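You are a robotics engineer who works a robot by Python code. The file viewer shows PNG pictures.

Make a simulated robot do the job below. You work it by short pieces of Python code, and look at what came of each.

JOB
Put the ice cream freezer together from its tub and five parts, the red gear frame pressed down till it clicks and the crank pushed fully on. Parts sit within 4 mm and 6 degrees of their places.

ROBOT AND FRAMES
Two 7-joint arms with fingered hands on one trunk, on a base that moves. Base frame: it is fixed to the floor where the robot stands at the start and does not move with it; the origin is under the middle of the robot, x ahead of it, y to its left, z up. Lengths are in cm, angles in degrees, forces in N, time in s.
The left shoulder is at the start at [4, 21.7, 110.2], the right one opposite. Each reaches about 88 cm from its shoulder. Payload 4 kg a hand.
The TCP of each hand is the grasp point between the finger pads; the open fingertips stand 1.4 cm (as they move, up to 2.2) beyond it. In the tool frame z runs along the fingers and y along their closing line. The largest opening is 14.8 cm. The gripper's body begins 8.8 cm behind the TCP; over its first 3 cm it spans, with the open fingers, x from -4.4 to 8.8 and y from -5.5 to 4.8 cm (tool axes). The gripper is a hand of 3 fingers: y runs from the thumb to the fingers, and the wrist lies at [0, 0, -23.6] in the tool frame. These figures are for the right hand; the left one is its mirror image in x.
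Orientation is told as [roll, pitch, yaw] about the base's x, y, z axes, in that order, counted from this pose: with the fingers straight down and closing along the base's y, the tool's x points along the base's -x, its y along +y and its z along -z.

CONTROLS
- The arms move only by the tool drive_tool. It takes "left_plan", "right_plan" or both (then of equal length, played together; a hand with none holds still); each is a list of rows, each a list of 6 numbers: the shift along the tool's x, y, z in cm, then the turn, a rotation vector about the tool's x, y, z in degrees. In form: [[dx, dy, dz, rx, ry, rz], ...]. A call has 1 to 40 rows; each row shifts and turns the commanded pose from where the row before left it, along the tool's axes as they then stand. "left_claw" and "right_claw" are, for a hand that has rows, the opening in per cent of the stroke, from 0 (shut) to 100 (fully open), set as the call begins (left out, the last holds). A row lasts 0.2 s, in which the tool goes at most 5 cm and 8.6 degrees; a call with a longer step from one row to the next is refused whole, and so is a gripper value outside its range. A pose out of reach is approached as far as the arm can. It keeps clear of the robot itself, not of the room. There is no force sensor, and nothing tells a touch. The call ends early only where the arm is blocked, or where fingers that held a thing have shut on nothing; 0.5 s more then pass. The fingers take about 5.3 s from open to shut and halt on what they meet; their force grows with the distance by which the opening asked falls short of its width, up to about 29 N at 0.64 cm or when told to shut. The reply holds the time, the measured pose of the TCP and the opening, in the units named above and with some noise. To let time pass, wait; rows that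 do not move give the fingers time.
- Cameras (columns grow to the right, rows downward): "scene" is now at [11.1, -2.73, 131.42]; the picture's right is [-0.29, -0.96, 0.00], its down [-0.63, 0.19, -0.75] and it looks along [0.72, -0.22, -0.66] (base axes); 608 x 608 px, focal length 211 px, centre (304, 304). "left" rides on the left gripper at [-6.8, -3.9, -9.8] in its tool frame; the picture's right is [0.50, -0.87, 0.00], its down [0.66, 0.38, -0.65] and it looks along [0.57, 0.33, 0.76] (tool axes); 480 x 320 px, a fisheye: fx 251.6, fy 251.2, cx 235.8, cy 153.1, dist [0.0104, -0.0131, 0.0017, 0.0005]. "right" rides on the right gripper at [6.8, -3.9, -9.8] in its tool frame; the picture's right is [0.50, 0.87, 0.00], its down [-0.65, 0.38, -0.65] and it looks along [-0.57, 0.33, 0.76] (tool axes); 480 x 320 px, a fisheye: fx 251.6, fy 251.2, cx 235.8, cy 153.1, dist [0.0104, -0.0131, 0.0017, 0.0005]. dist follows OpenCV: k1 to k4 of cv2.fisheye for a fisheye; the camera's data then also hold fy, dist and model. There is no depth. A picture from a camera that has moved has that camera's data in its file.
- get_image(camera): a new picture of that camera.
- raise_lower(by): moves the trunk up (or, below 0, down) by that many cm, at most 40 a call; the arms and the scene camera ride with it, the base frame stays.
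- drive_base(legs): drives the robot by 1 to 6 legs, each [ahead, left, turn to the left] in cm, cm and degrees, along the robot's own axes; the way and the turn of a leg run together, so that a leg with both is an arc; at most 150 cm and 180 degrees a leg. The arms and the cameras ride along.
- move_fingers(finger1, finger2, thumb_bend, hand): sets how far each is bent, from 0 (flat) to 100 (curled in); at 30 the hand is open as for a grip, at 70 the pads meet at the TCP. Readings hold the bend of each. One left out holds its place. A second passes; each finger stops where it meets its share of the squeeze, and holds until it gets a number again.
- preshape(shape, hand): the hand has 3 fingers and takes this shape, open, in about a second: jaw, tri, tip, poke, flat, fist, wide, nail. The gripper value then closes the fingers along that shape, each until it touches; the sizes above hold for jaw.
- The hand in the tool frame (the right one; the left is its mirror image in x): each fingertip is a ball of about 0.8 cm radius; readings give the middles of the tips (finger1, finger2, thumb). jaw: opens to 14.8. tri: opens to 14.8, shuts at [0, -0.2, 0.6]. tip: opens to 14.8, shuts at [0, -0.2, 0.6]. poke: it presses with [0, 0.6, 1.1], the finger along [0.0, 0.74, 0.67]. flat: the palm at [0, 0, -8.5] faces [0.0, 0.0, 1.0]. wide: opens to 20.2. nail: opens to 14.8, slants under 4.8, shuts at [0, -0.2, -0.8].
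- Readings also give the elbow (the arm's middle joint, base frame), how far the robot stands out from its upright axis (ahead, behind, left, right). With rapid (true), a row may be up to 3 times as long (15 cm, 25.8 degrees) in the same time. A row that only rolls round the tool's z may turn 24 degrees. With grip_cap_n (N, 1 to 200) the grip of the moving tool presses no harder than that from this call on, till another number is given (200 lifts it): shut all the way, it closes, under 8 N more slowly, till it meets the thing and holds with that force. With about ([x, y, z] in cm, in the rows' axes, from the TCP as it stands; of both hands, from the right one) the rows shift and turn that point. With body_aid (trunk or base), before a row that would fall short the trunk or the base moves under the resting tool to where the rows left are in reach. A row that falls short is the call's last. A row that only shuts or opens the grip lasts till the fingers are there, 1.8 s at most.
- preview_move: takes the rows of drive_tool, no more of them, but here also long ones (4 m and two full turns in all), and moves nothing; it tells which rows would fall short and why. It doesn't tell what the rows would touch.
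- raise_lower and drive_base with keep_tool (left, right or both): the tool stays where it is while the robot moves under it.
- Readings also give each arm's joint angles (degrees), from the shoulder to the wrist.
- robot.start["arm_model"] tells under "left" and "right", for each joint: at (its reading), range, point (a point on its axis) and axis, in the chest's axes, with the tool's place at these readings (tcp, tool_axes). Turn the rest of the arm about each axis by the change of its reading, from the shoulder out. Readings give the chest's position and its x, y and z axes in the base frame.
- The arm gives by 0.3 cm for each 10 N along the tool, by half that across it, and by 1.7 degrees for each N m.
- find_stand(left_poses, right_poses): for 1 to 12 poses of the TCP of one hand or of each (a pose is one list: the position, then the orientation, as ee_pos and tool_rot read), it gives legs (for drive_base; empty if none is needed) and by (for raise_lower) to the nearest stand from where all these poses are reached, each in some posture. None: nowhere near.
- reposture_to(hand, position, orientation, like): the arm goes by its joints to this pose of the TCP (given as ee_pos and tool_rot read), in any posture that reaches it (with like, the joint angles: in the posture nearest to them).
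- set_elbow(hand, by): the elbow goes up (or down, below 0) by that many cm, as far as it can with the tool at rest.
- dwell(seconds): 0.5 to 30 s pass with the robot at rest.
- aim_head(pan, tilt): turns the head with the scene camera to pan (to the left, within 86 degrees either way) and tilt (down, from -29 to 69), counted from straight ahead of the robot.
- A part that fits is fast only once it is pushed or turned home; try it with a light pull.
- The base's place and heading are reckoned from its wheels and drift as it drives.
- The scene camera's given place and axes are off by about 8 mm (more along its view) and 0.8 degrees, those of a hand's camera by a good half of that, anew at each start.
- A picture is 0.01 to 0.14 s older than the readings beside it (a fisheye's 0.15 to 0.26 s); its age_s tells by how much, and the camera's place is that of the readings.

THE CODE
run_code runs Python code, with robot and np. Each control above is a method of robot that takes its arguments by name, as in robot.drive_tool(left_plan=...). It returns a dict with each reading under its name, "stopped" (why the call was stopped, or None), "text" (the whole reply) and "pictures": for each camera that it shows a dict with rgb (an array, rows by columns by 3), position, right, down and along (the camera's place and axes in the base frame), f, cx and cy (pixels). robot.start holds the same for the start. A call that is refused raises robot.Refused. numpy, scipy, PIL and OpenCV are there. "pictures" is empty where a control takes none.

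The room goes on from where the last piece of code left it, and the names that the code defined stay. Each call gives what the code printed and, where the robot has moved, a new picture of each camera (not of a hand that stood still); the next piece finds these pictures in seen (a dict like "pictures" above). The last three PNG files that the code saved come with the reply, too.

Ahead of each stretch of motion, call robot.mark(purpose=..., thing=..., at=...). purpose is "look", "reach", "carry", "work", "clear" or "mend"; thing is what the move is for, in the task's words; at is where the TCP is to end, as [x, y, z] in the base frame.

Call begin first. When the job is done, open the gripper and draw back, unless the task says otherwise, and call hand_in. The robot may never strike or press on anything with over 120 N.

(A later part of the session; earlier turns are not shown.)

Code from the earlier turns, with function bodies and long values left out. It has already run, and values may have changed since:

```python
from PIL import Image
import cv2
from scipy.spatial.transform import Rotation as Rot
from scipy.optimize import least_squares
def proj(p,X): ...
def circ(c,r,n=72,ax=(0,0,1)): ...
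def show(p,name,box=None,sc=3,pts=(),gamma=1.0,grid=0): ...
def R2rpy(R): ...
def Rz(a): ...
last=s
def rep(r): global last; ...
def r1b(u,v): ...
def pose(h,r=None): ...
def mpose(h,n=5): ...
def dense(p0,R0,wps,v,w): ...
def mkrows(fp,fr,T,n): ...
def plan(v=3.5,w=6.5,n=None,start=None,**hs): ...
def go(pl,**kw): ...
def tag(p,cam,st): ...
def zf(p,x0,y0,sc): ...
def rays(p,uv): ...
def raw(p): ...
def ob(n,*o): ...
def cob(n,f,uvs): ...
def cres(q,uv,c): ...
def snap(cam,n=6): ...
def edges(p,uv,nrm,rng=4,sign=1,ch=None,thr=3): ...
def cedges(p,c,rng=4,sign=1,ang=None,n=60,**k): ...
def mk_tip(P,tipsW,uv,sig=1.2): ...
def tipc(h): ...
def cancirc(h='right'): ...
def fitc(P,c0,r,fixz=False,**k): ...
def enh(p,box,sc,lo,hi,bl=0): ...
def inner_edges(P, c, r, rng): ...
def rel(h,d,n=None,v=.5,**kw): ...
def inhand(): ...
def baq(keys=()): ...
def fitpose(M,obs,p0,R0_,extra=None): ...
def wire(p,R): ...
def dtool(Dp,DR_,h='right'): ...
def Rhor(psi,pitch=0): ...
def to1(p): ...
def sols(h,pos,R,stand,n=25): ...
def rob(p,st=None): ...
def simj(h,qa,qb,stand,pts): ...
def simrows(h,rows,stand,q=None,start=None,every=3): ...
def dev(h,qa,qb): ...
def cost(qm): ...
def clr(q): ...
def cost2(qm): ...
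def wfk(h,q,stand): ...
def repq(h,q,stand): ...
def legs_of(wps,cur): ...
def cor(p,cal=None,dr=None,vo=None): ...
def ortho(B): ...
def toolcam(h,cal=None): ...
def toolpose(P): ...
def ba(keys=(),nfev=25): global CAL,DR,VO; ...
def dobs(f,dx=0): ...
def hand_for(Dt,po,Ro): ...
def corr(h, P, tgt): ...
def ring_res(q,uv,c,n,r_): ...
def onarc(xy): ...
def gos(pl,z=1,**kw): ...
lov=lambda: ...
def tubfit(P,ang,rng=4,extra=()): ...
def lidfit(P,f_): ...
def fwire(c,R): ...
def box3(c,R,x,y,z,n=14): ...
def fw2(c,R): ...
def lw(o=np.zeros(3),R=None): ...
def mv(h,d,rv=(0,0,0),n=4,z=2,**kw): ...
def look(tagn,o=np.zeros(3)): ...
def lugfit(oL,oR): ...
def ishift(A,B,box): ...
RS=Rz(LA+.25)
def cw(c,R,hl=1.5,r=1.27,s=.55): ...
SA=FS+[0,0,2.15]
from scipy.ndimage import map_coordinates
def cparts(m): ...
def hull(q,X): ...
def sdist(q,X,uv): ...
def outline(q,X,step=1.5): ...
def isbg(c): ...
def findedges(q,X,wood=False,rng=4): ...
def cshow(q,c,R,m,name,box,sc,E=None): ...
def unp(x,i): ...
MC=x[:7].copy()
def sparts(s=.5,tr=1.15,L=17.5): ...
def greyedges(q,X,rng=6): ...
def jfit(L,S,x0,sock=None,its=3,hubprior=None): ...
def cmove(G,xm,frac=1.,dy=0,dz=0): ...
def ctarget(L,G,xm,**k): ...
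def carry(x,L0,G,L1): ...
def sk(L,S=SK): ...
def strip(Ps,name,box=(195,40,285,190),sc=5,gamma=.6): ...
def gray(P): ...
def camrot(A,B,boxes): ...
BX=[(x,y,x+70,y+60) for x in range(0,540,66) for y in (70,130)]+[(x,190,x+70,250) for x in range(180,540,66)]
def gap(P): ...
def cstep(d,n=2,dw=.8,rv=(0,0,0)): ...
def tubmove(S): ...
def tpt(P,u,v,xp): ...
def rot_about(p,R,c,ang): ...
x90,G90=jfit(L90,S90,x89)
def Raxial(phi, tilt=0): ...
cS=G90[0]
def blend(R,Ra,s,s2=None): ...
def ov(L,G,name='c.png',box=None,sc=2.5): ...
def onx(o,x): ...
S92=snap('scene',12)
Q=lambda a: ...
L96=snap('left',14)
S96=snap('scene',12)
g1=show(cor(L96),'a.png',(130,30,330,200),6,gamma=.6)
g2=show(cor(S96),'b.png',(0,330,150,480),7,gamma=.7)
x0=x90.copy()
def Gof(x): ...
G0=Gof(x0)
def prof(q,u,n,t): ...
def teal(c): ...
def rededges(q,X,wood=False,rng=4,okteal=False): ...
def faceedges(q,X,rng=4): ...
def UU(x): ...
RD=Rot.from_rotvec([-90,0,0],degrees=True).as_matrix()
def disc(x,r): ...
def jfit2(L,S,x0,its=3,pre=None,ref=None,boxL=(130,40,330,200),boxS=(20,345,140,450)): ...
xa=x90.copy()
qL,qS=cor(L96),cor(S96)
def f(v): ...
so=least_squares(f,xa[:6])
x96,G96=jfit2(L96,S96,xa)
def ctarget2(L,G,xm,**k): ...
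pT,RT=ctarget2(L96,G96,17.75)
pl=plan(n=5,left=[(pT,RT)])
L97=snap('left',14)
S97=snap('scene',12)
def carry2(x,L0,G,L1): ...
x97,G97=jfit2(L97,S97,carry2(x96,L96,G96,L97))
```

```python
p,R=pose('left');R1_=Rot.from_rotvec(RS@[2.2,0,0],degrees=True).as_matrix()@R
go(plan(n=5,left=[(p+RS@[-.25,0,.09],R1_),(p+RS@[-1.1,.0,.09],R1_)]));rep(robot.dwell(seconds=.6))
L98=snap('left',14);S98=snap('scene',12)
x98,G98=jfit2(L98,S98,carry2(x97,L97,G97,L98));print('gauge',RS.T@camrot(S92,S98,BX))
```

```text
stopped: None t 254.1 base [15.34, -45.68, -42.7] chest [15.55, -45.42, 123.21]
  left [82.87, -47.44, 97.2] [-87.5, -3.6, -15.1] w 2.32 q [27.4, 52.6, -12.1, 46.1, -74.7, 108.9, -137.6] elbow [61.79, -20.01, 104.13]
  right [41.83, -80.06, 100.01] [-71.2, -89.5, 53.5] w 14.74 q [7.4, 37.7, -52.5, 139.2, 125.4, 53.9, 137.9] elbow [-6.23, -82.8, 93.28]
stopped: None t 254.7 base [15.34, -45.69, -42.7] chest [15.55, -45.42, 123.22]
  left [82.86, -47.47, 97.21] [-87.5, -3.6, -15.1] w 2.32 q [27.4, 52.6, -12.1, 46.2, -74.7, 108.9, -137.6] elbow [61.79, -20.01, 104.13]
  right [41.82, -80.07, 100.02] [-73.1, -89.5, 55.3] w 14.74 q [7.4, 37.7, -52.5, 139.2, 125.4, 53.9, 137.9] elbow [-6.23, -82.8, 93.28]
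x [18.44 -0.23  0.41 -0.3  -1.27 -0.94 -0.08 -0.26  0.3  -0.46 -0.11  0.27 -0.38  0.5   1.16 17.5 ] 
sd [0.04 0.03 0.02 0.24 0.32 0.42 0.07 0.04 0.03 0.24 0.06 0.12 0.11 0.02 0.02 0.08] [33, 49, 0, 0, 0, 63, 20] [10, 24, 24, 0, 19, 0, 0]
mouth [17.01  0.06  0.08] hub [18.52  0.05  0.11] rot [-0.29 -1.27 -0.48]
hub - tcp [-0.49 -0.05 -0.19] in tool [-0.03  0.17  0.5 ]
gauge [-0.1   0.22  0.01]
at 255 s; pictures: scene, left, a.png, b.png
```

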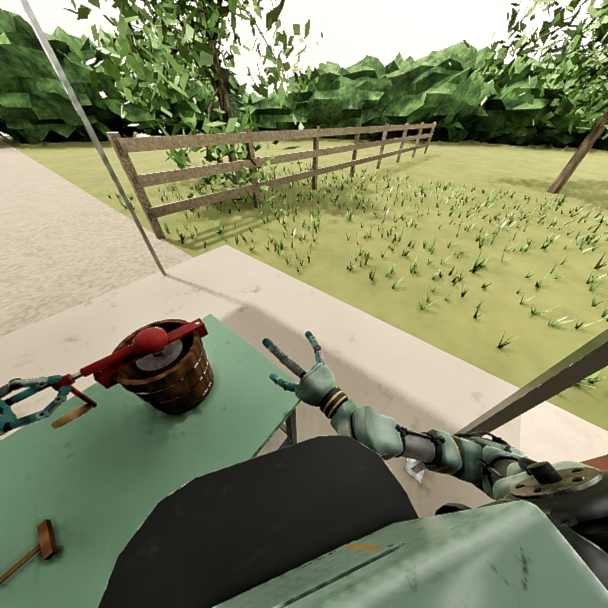

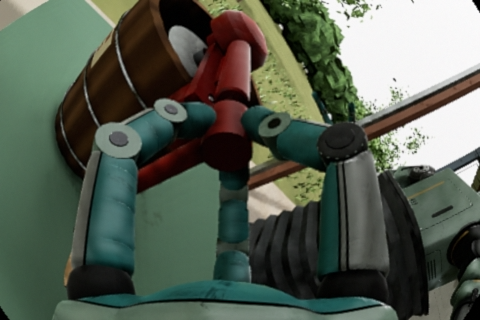

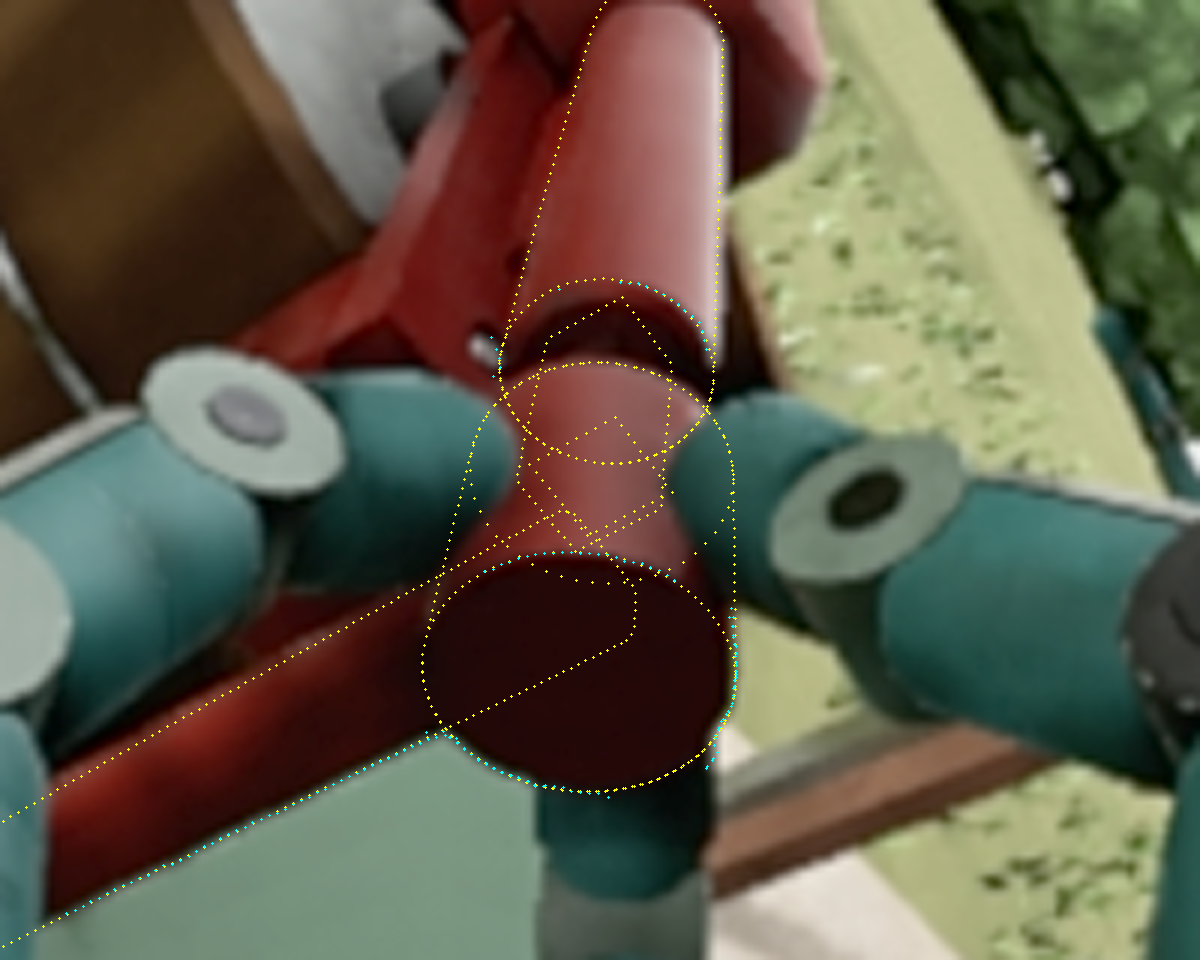

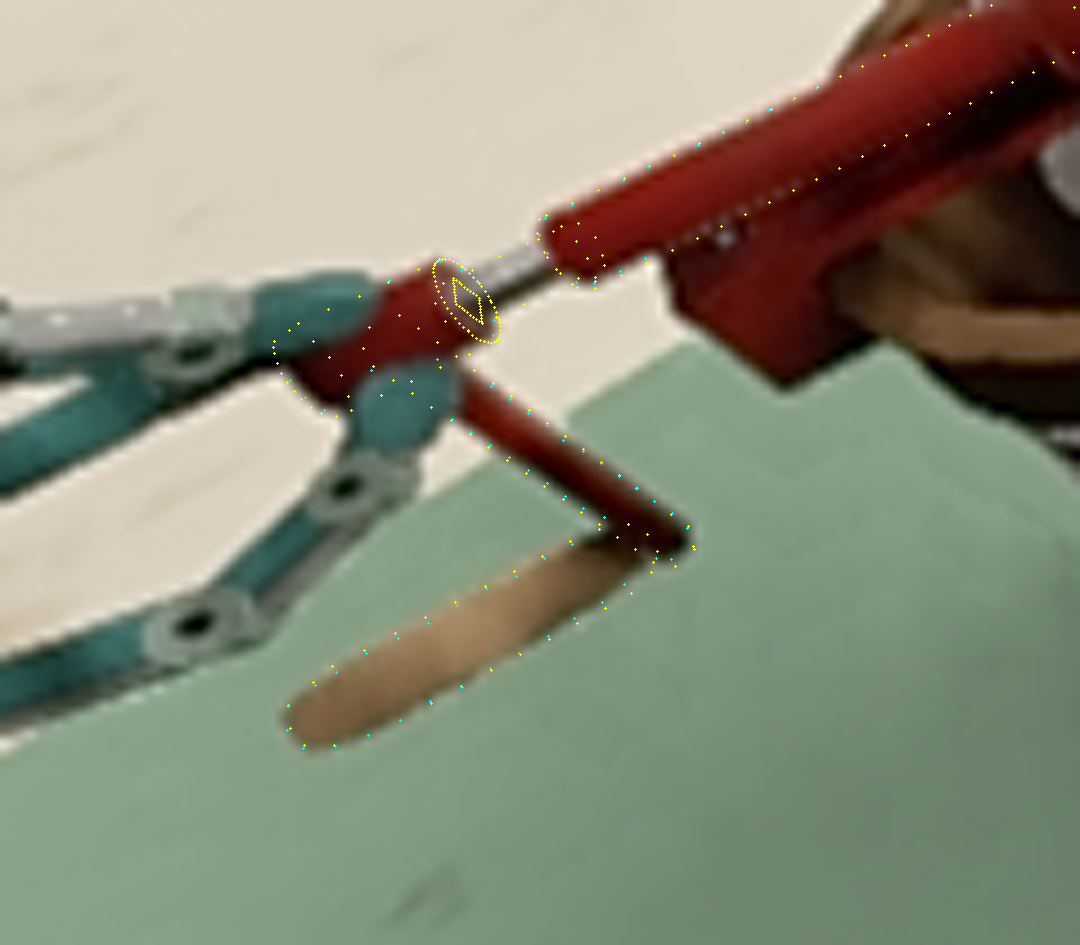

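```python
robot.mark(purpose='work',thing='crank',at=[float(v) for v in cS+RS@[.5,0,.3]])
p,R=pose('left')
go(plan(n=7,left=[(p+RS@[-2.45,0,.04],R)]));rep(robot.dwell(seconds=.6))
L99=snap('left',14);S99=snap('scene',12)
x99,G99=jfit2(L99,S99,carry2(x98,L98,G98,L99));print('gauge',RS.T@camrot(S92,S99,BX));print(last['left_fingertips']);tubmove(S99)
```

```text
stopped: None t 256.8 base [15.34, -45.67, -42.7] chest [15.59, -45.31, 123.18]
  left [82.38, -49.35, 97.16] [-87.3, -3.5, -15.1] w 2.35 q [26.1, 50.5, -8.5, 50.6, -76.6, 105.1, -132.6] elbow [61.26, -20.42, 103.04]
  right [41.74, -79.9, 99.9] [-73.0, -89.4, 55.3] w 14.74 q [7.5, 37.7, -52.5, 139.2, 125.5, 53.9, 137.9] elbow [-5.83, -82.89, 93.16]
stopped: None t 257.4 base [15.34, -45.68, -42.7] chest [15.59, -45.33, 123.18]
  left [82.37, -49.39, 97.15] [-87.3, -3.5, -15.1] w 2.46 q [26.0, 50.5, -8.5, 50.7, -76.6, 105.0, -132.5] elbow [61.26, -20.42, 103.04]
  right [41.72, -79.93, 99.89] [-72.4, -89.5, 54.8] w 14.74 q [7.5, 37.7, -52.5, 139.2, 125.5, 53.9, 137.9] elbow [-5.84, -83.11, 93.27]
x [16.47 -0.4   0.26  1.01 -0.07 -2.08  0.09 -0.17  0.29 -0.44  0.02  0.22 -0.27  0.5   1.11 17.5 ] 
sd [0.05 0.05 0.03 0.27 0.34 0.58 0.1  0.05 0.04 0.25 0.07 0.12 0.11 0.02 0.02 0.08] [24, 22, 0, 0, 0, 60, 10] [9, 20, 25, 0, 16, 0, 0]
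mouth [14.87 -0.18 -0.04] hub [16.39 -0.23 -0.03] rot [ 1.01 -0.07 -1.64]
hub - tcp [-0.43  0.02 -0.21] in tool [0.04 0.19 0.44]
gauge [0.02 1.21 0.32]
[[-1.48, 0.93, 0.36], [1.61, 0.84, 0.47], [0.0, -1.47, 0.23]]
bg [0.8 1.6] table corner [ 0.5 -3.2] lugR [  6.3 -10. ] tub foot [  5.4 -13.9] (0.1 px)
at 257 s; pictures: scene, left, a.png, b.png
```

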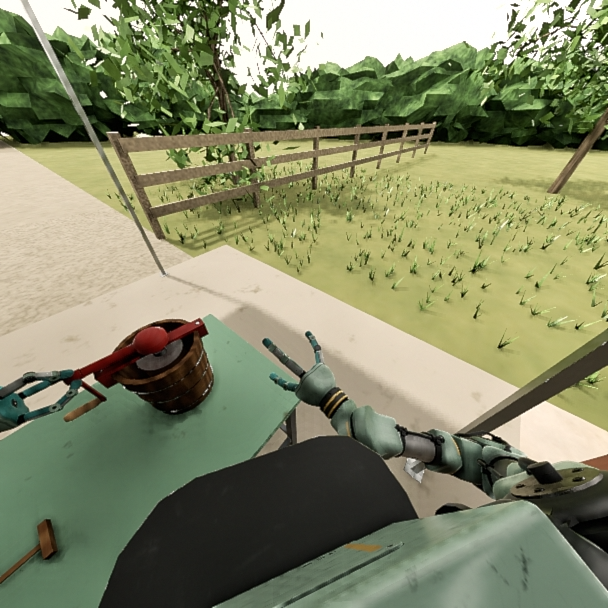

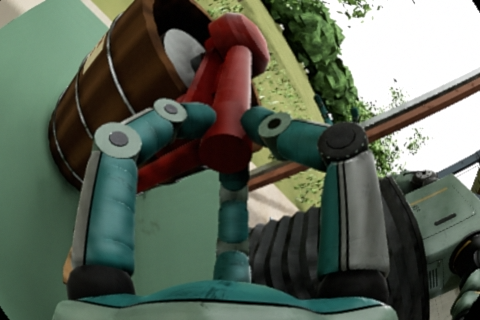

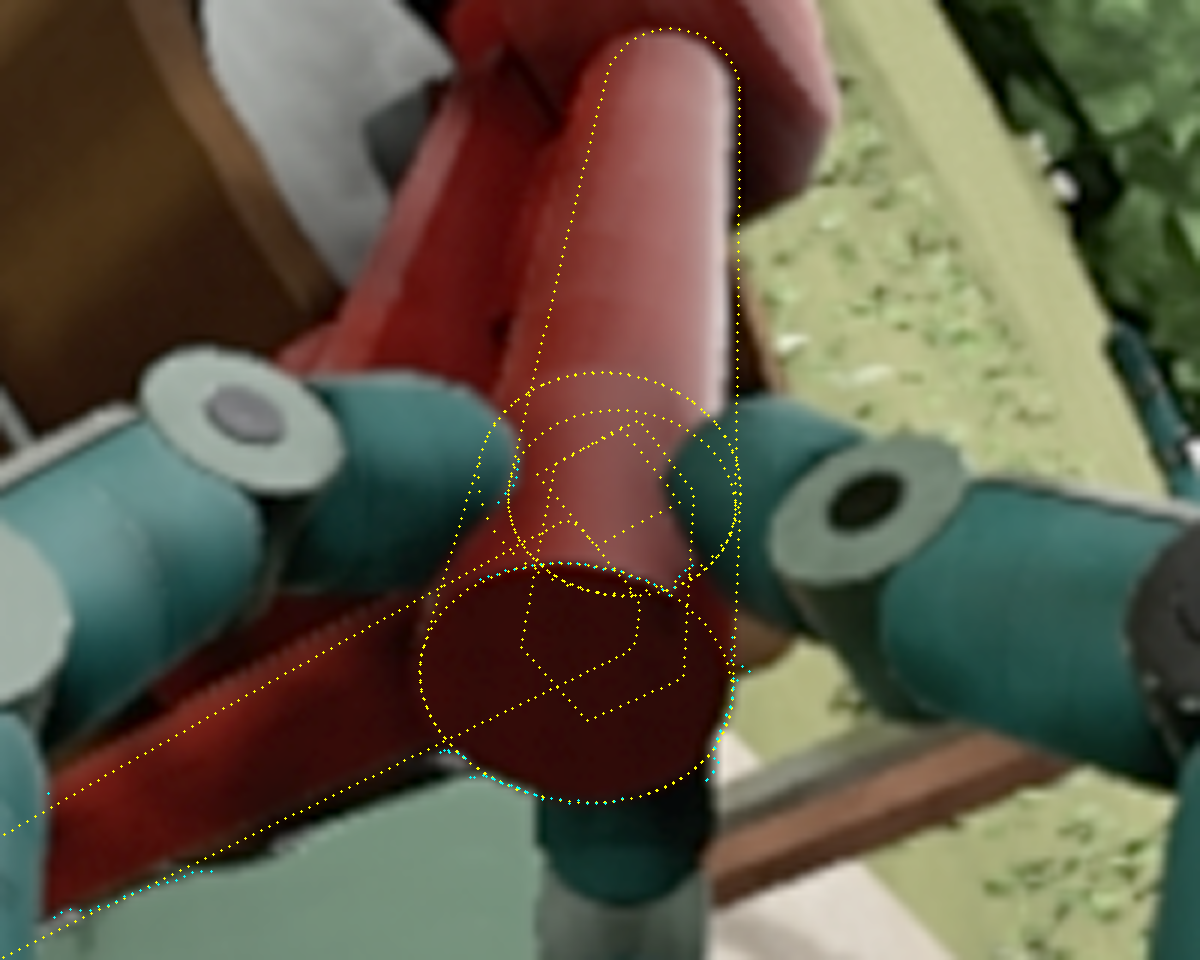

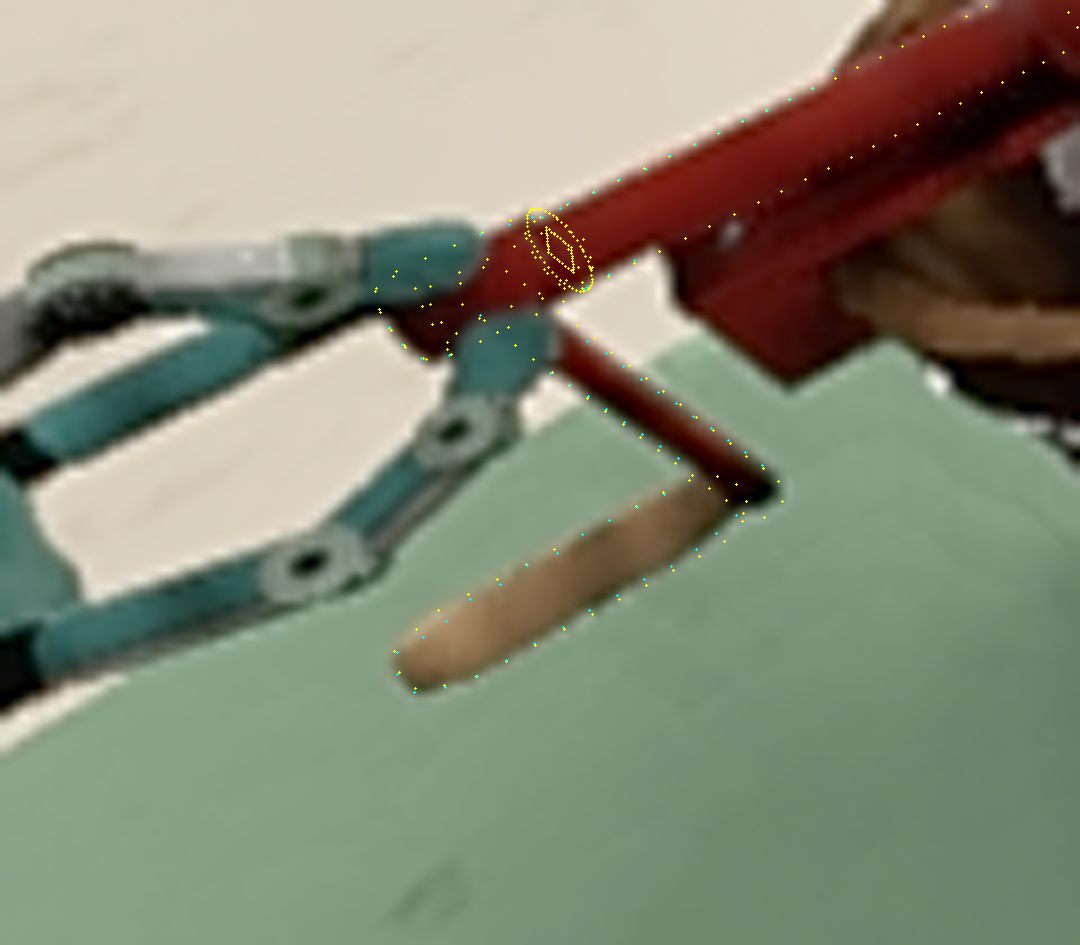

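```python
p,R=pose('left')
go(plan(n=2,left=[(p+RS@[-.28,0,0],R)]));rep(robot.dwell(seconds=.6))
L100=snap('left',14);S100=snap('scene',12)
HB=(60,398,110,426);FB=(90,350,135,392)
print('gauge',RS.T@camrot(S92,S100,BX));print('handle',ishift(S99,S100,HB),'frame',ishift(S99,S100,FB),'frame vs free',ishift(S97,S100,FB));tubmove(S100)
print('px/cm',proj(cor(S100),G99[0]+RS@[5,0,-11.5])-proj(cor(S100),G99[0]+RS@[4,0,-11.5]))
x100,G100=jfit2(L100,S100,x99)
```

```text
stopped: None t 258.4 base [15.34, -45.68, -42.7] chest [15.6, -45.27, 123.18]
  left [82.35, -49.4, 97.18] [-87.4, -3.5, -14.9] w 2.47 q [26.1, 50.5, -8.5, 50.8, -76.5, 104.7, -132.3] elbow [61.26, -20.42, 103.04]
  right [41.72, -79.89, 99.91] [-74.4, -89.4, 56.9] w 14.74 q [7.4, 37.7, -52.5, 139.2, 125.5, 53.9, 138.0] elbow [-5.84, -83.11, 93.27]
stopped: None t 259.0 base [15.34, -45.68, -42.7] chest [15.6, -45.27, 123.18]
  left [82.36, -49.42, 97.18] [-87.4, -3.5, -14.9] w 2.5 q [26.1, 50.5, -8.4, 50.8, -76.5, 104.7, -132.3] elbow [61.45, -20.48, 103.29]
  right [41.71, -79.9, 99.9] [-73.3, -89.4, 55.6] w 14.74 q [7.4, 37.7, -52.5, 139.2, 125.5, 53.9, 138.0] elbow [-5.84, -83.11, 93.27]
gauge [0.01 1.65 0.51]
handle [ 0.12 -0.71] frame [ 0.32 -0.37] frame vs free [ 0.99 -1.02]
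bg [1.3 2.8] table corner [-13.6 -14.8] lugR [  9.3 -11.4] tub foot [ 10.6 -21. ] (0.1 px)
px/cm [[-4.83  2.68]]
x [16.37 -0.44  0.32  1.17 -0.02 -1.67  0.3  -0.14  0.25 -0.47  0.05  0.16 -0.21  0.5   1.14 17.5 ] 
sd [0.05 0.05 0.03 0.26 0.34 0.56 0.12 0.05 0.05 0.25 0.07 0.12 0.11 0.02 0.03 0.08] [22, 22, 0, 0, 0, 64, 4] [11, 22, 26, 0, 18, 0, 0]
mouth [14.56 -0.27  0.07] hub [16.07 -0.3   0.07] rot [ 1.17 -0.01 -1.2 ]
hub - tcp [-0.38 -0.01 -0.19] in tool [0.01 0.17 0.38]
at 259 s; pictures: scene, a.png, b.png
```

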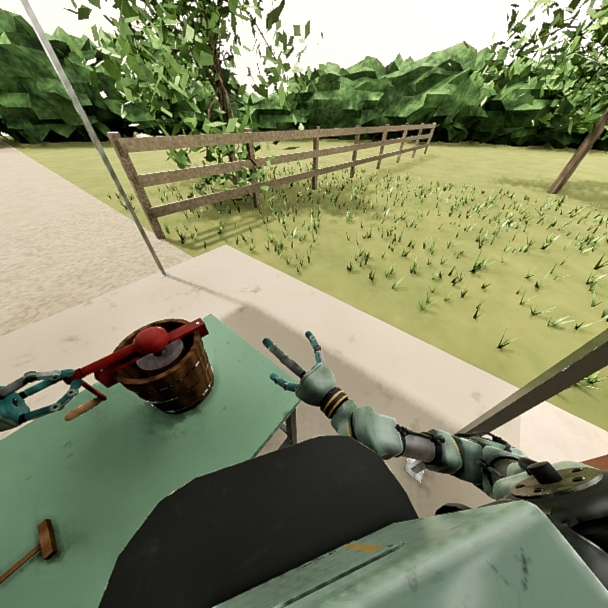

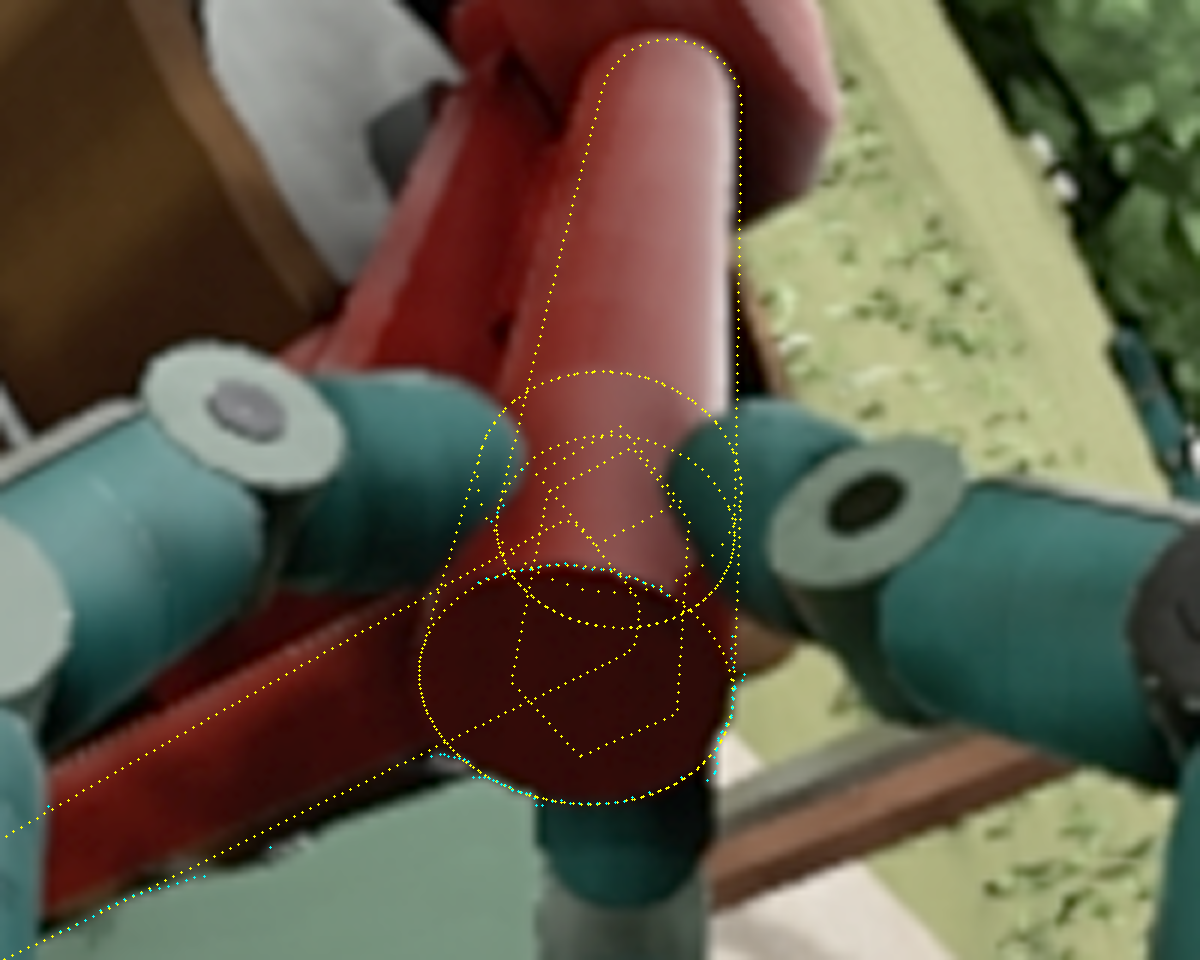

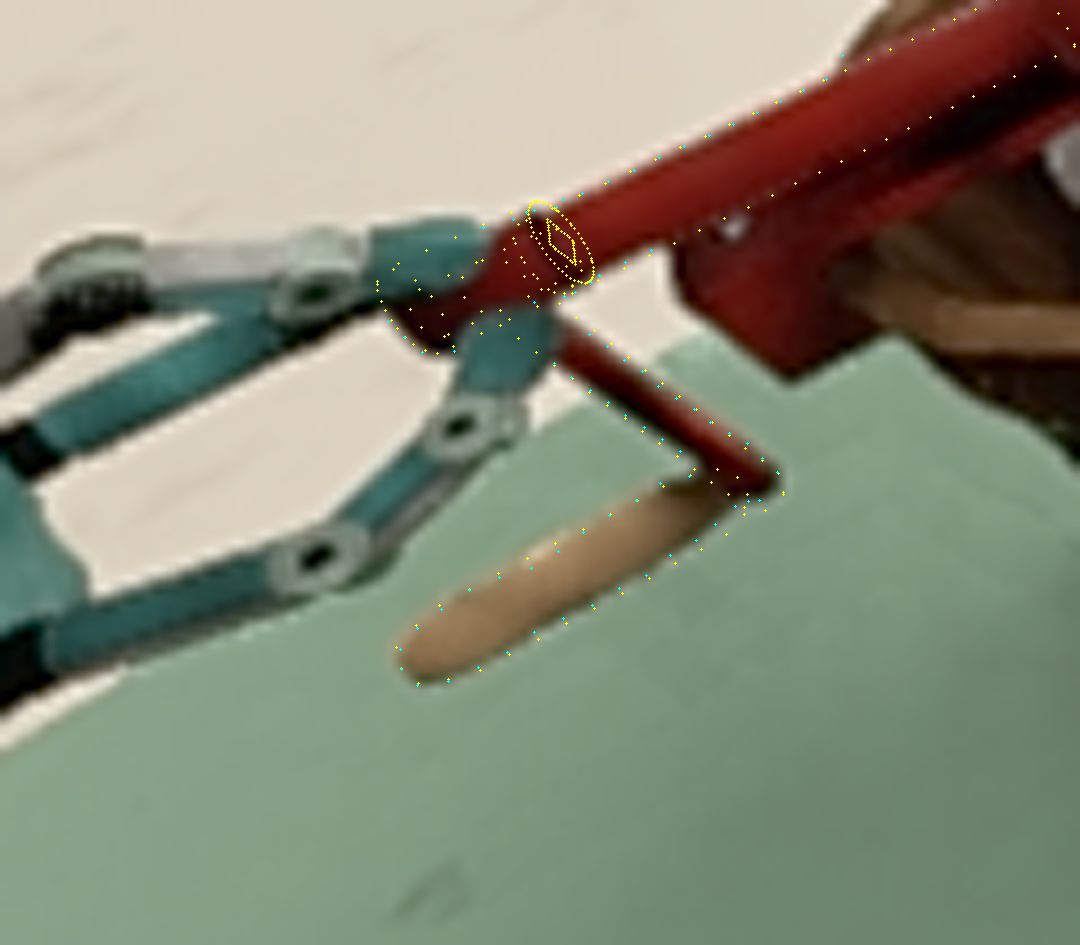

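```python
p,R=pose('left')
go(plan(n=4,left=[(p+RS@[1.05,0,0],R)]));rep(robot.dwell(seconds=.6))
L101=snap('left',14);S101=snap('scene',16)
print('gauge',RS.T@camrot(S92,S101,BX))
for A in (S99,S100):print('handle',ishift(A,S101,HB),'frame',ishift(A,S101,FB))
print('frame vs free',ishift(S97,S101,FB));tubmove(S101);tubmove(S97)
x101,G101=jfit2(L101,S101,x99)
```

```text
stopped: None t 260.5 base [15.33, -45.7, -42.7] chest [15.5, -45.48, 123.17]
  left [82.49, -49.21, 97.04] [-87.4, -3.5, -15.2] w 2.39 q [26.3, 50.7, -8.9, 49.7, -76.5, 106.0, -133.7] elbow [61.44, -20.47, 103.06]
  right [41.89, -80.13, 99.98] [-70.3, -89.5, 52.5] w 14.74 q [7.4, 37.7, -52.5, 139.3, 125.4, 53.9, 137.8] elbow [-5.84, -83.11, 93.27]
stopped: None t 261.1 base [15.34, -45.69, -42.7] chest [15.51, -45.46, 123.17]
  left [82.36, -49.07, 97.08] [-87.4, -3.5, -15.2] w 2.44 q [26.3, 50.7, -8.9, 49.7, -76.4, 106.0, -133.7] elbow [61.47, -20.39, 103.42]
  right [41.91, -80.09, 99.97] [-69.8, -89.5, 52.1] w 14.74 q [7.4, 37.7, -52.5, 139.3, 125.4, 53.9, 137.8] elbow [-5.84, -83.11, 93.27]
gauge [ 0.34 -0.15 -0.1 ]
handle [-1.23  0.19] frame [-0.69  0.27]
handle [-1.27  0.74] frame [-0.99  0.59]
frame vs free [ 0.   -0.37]
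bg [-0.2 -1.3] table corner [-4.8 -6.6] lugR [ 3.1 -8.5] tub foot [  1.2 -12.2] (0.1 px)
bg [-0.1 -0.5] table corner [ -9.3 -29.8] lugR [ 3.  -7.8] tub foot [  1.5 -10.6] (0.1 px)
x [16.63 -0.38  0.29  0.92 -0.07 -0.74  0.19 -0.23  0.13 -0.47 -0.04  0.09 -0.25  0.5   1.15 17.5 ] 
sd [0.05 0.05 0.03 0.24 0.3  0.55 0.09 0.05 0.04 0.24 0.07 0.12 0.11 0.02 0.02 0.08] [24, 19, 0, 0, 0, 61, 6] [10, 23, 25, 0, 16, 0, 0]
mouth [14.93 -0.14  0.16] hub [16.45 -0.15  0.16] rot [ 0.92 -0.06 -0.27]
hub - tcp [-0.47 -0.04 -0.2 ] in tool [-0.02  0.18  0.48]
at 261 s; pictures: scene, right, a.png, b.png
```

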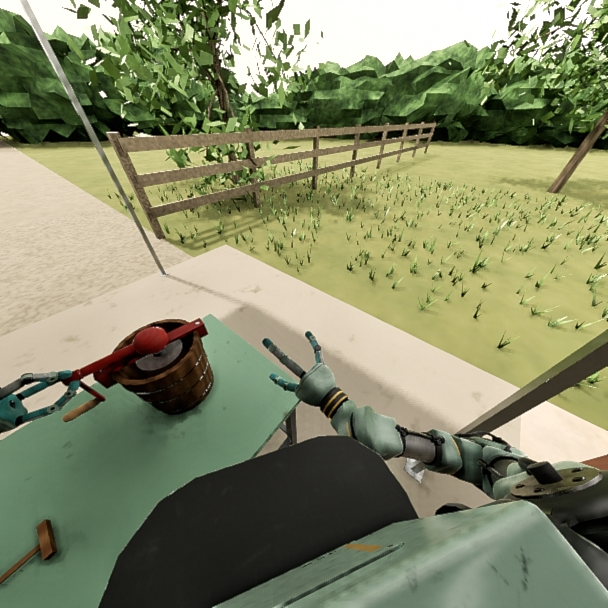

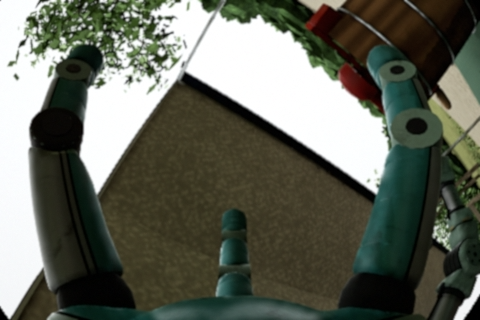

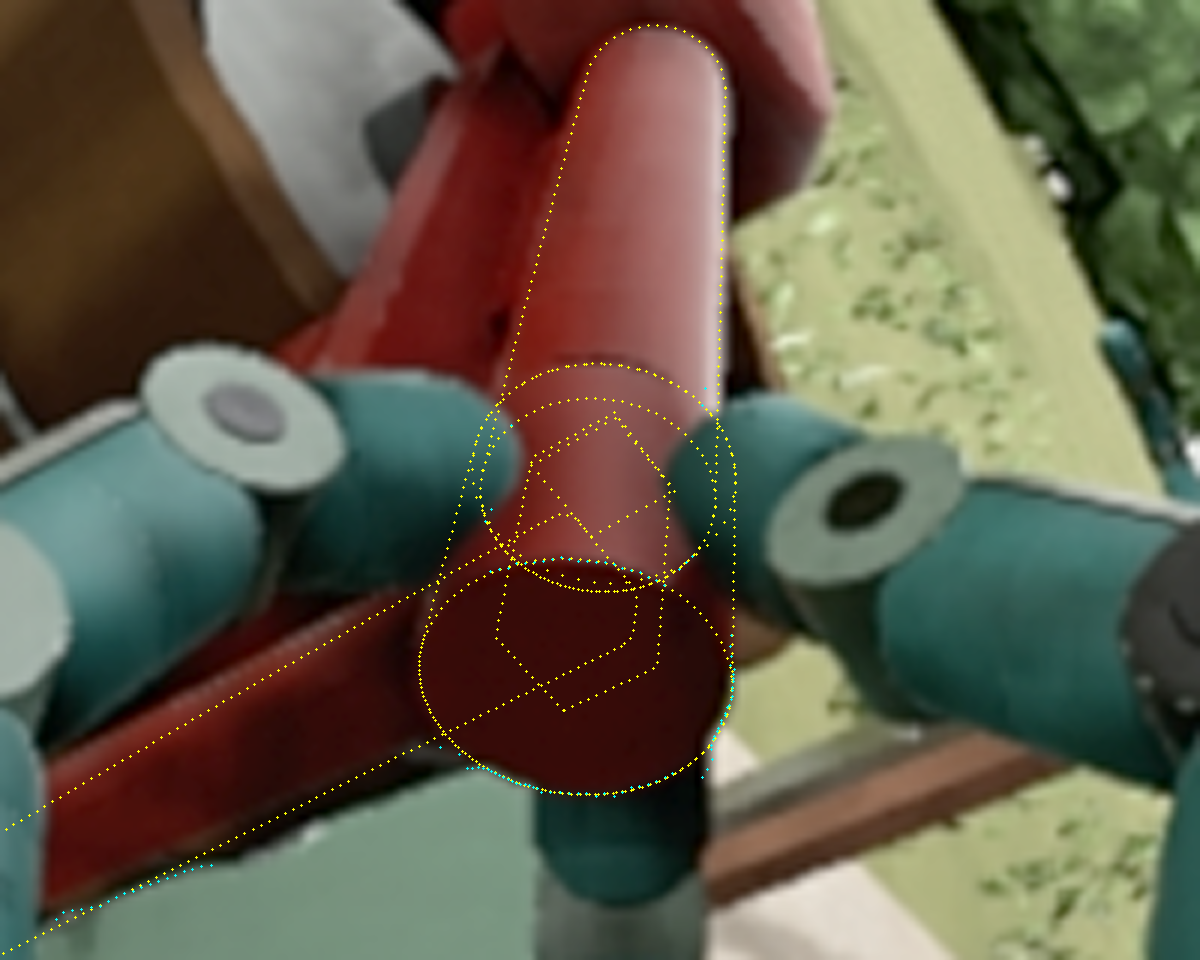

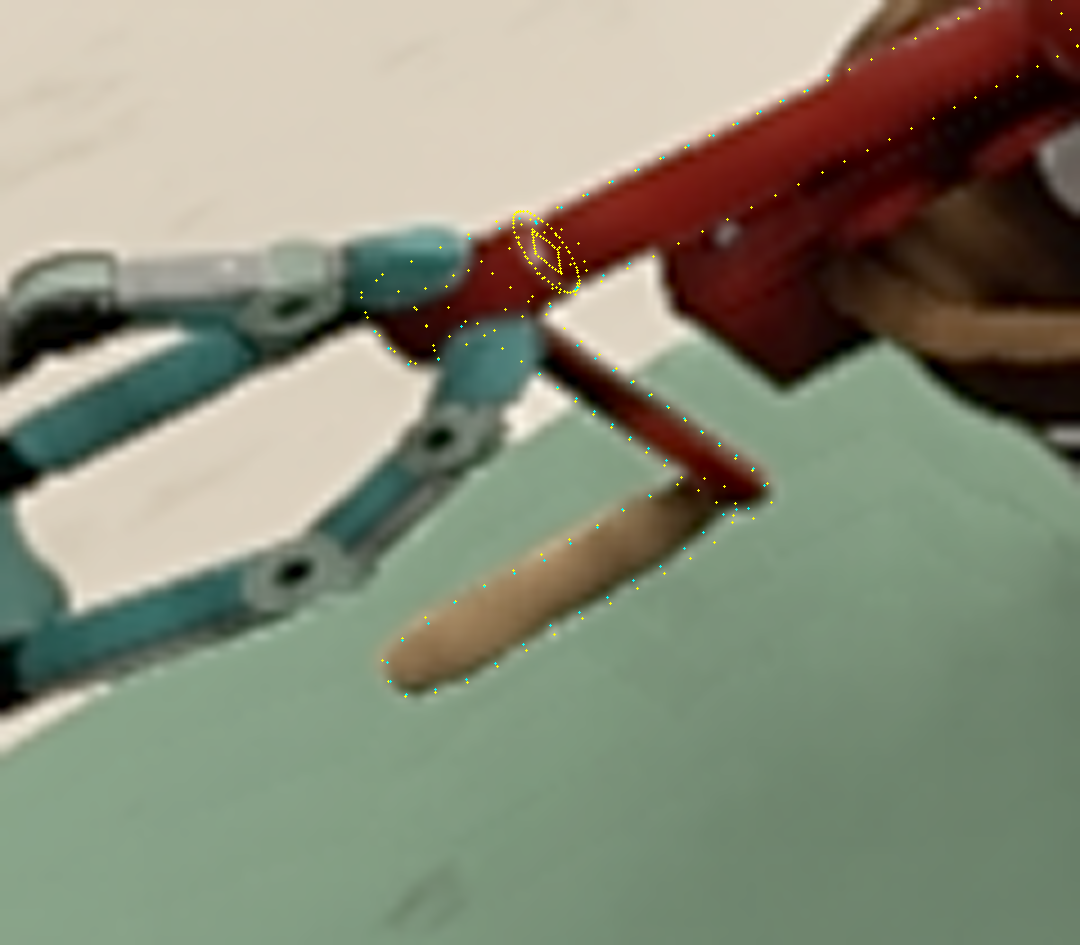

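```python
p,R=pose('left')
go(plan(n=2,left=[(p+RS@[.2,0,-.1],R)]));rep(robot.dwell(seconds=.6))
L102=snap('left',14);S102=snap('scene',16)
print('gauge',RS.T@camrot(S92,S102,BX))
for A in (S100,S101):print('handle',ishift(A,S102,HB),'frame',ishift(A,S102,FB))
ims=[]
for L in (L99,L100,L101,L102):
    im=np.asarray(L['rgb'])[70:140,200:265];ims.append(cv2.resize((255*(im/255.)**.7).astype(np.uint8),None,fx=6,fy=6,interpolation=cv2.INTER_CUBIC))
Image.fromarray(np.hstack(ims)).save('a.png')
```

```text
stopped: None t 262.1 base [15.34, -45.68, -42.7] chest [15.48, -45.44, 123.17]
  left [82.4, -49.04, 97.12] [-87.7, -3.7, -15.1] w 2.38 q [26.5, 50.8, -9.1, 49.0, -76.5, 106.5, -134.4] elbow [61.84, -20.53, 103.25]
  right [41.9, -80.09, 99.98] [-71.4, -89.5, 53.7] w 14.74 q [7.4, 37.7, -52.5, 139.3, 125.4, 53.9, 137.9] elbow [-5.84, -83.11, 93.27]
stopped: None t 262.7 base [15.34, -45.69, -42.7] chest [15.47, -45.44, 123.17]
  left [82.4, -49.04, 97.11] [-87.6, -3.7, -15.1] w 2.4 q [26.5, 50.8, -9.1, 49.0, -76.5, 106.5, -134.4] elbow [61.84, -20.53, 103.25]
  right [41.9, -80.09, 99.98] [-71.8, -89.6, 54.1] w 14.74 q [7.4, 37.7, -52.5, 139.2, 125.5, 53.9, 137.9] elbow [-5.84, -83.11, 93.27]
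gauge [ 0.05 -0.03 -0.04]
handle [-1.77  1.02] frame [-0.95  0.62]
handle [-0.35  0.11] frame [ 0.02 -0.  ]
at 263 s; pictures: scene, a.png
```

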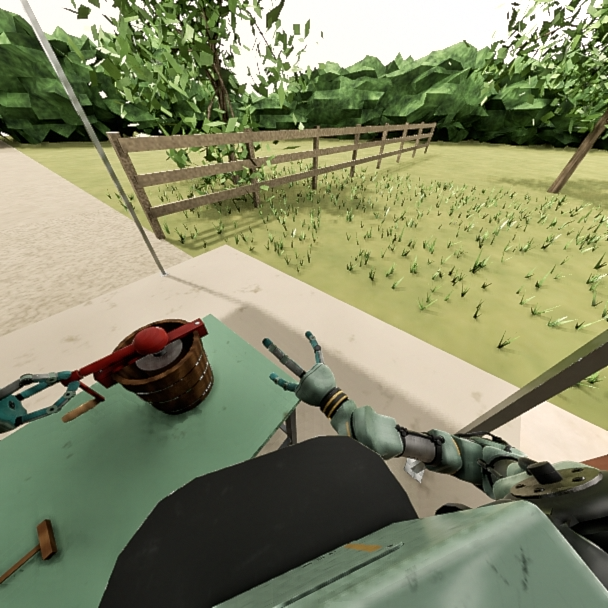

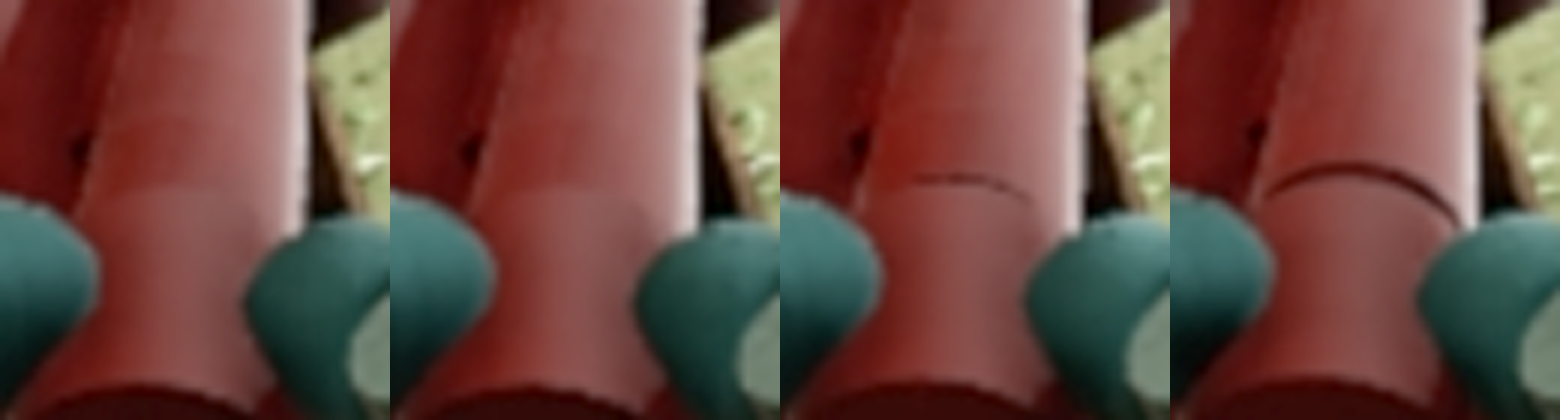

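```python
robot.mark(purpose='mend',thing='crank',at=[float(v) for v in pose('left')[0]+RS@[2.9,0,0]])
p,R=pose('left')
go(plan(n=5,left=[(p+RS@[2.9,0,0],R)]));rep(robot.dwell(seconds=.6))
L103=snap('left',14);S103=snap('scene',16)
print('gauge',RS.T@camrot(S92,S103,BX))
x103,G103=jfit2(L103,S103,carry2(x97,L97,G97,L103))
```

```text
stopped: None t 264.4 base [15.33, -45.68, -42.7] chest [15.48, -45.43, 123.17]
  left [83.3, -46.28, 97.16] [-87.6, -3.7, -15.1] w 2.31 q [28.5, 52.8, -11.6, 42.9, -77.5, 112.8, -140.4] elbow [62.23, -20.24, 104.58]
  right [41.91, -80.09, 99.98] [-71.2, -89.6, 53.5] w 14.74 q [7.4, 37.7, -52.5, 139.2, 125.5, 53.9, 137.8] elbow [-5.84, -83.11, 93.27]
stopped: None t 265.0 base [15.34, -45.69, -42.7] chest [15.48, -45.43, 123.17]
  left [83.29, -46.28, 97.19] [-87.6, -3.7, -15.1] w 2.4 q [28.3, 52.8, -11.5, 43.1, -77.4, 112.7, -140.3] elbow [62.06, -20.01, 104.39]
  right [41.91, -80.09, 99.99] [-71.9, -89.5, 54.3] w 14.74 q [7.4, 37.7, -52.5, 139.3, 125.5, 53.9, 137.8] elbow [-5.84, -83.11, 93.27]
gauge [ 0.15  0.02 -0.09]
x [19.59 -0.5   0.32 -2.37  0.72 -0.45 -0.07 -0.41  0.28 -0.42  0.1   0.35 -0.32  0.5   1.14 17.5 ] 
sd [0.02 0.02 0.01 0.19 0.28 0.34 0.09 0.04 0.03 0.24 0.06 0.12 0.11 0.02 0.02 0.08] [40, 47, 0, 0, 1, 61, 22] [12, 24, 25, 0, 19, 0, 0]
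mouth [18.15 -0.07  0.06] hub [19.67 -0.07  0.05] rot [-2.37  0.72 -0.03]
hub - tcp [-0.46 -0.06 -0.18] in tool [-0.04  0.17  0.46]
at 265 s; pictures: scene, left, a.png, b.png
```

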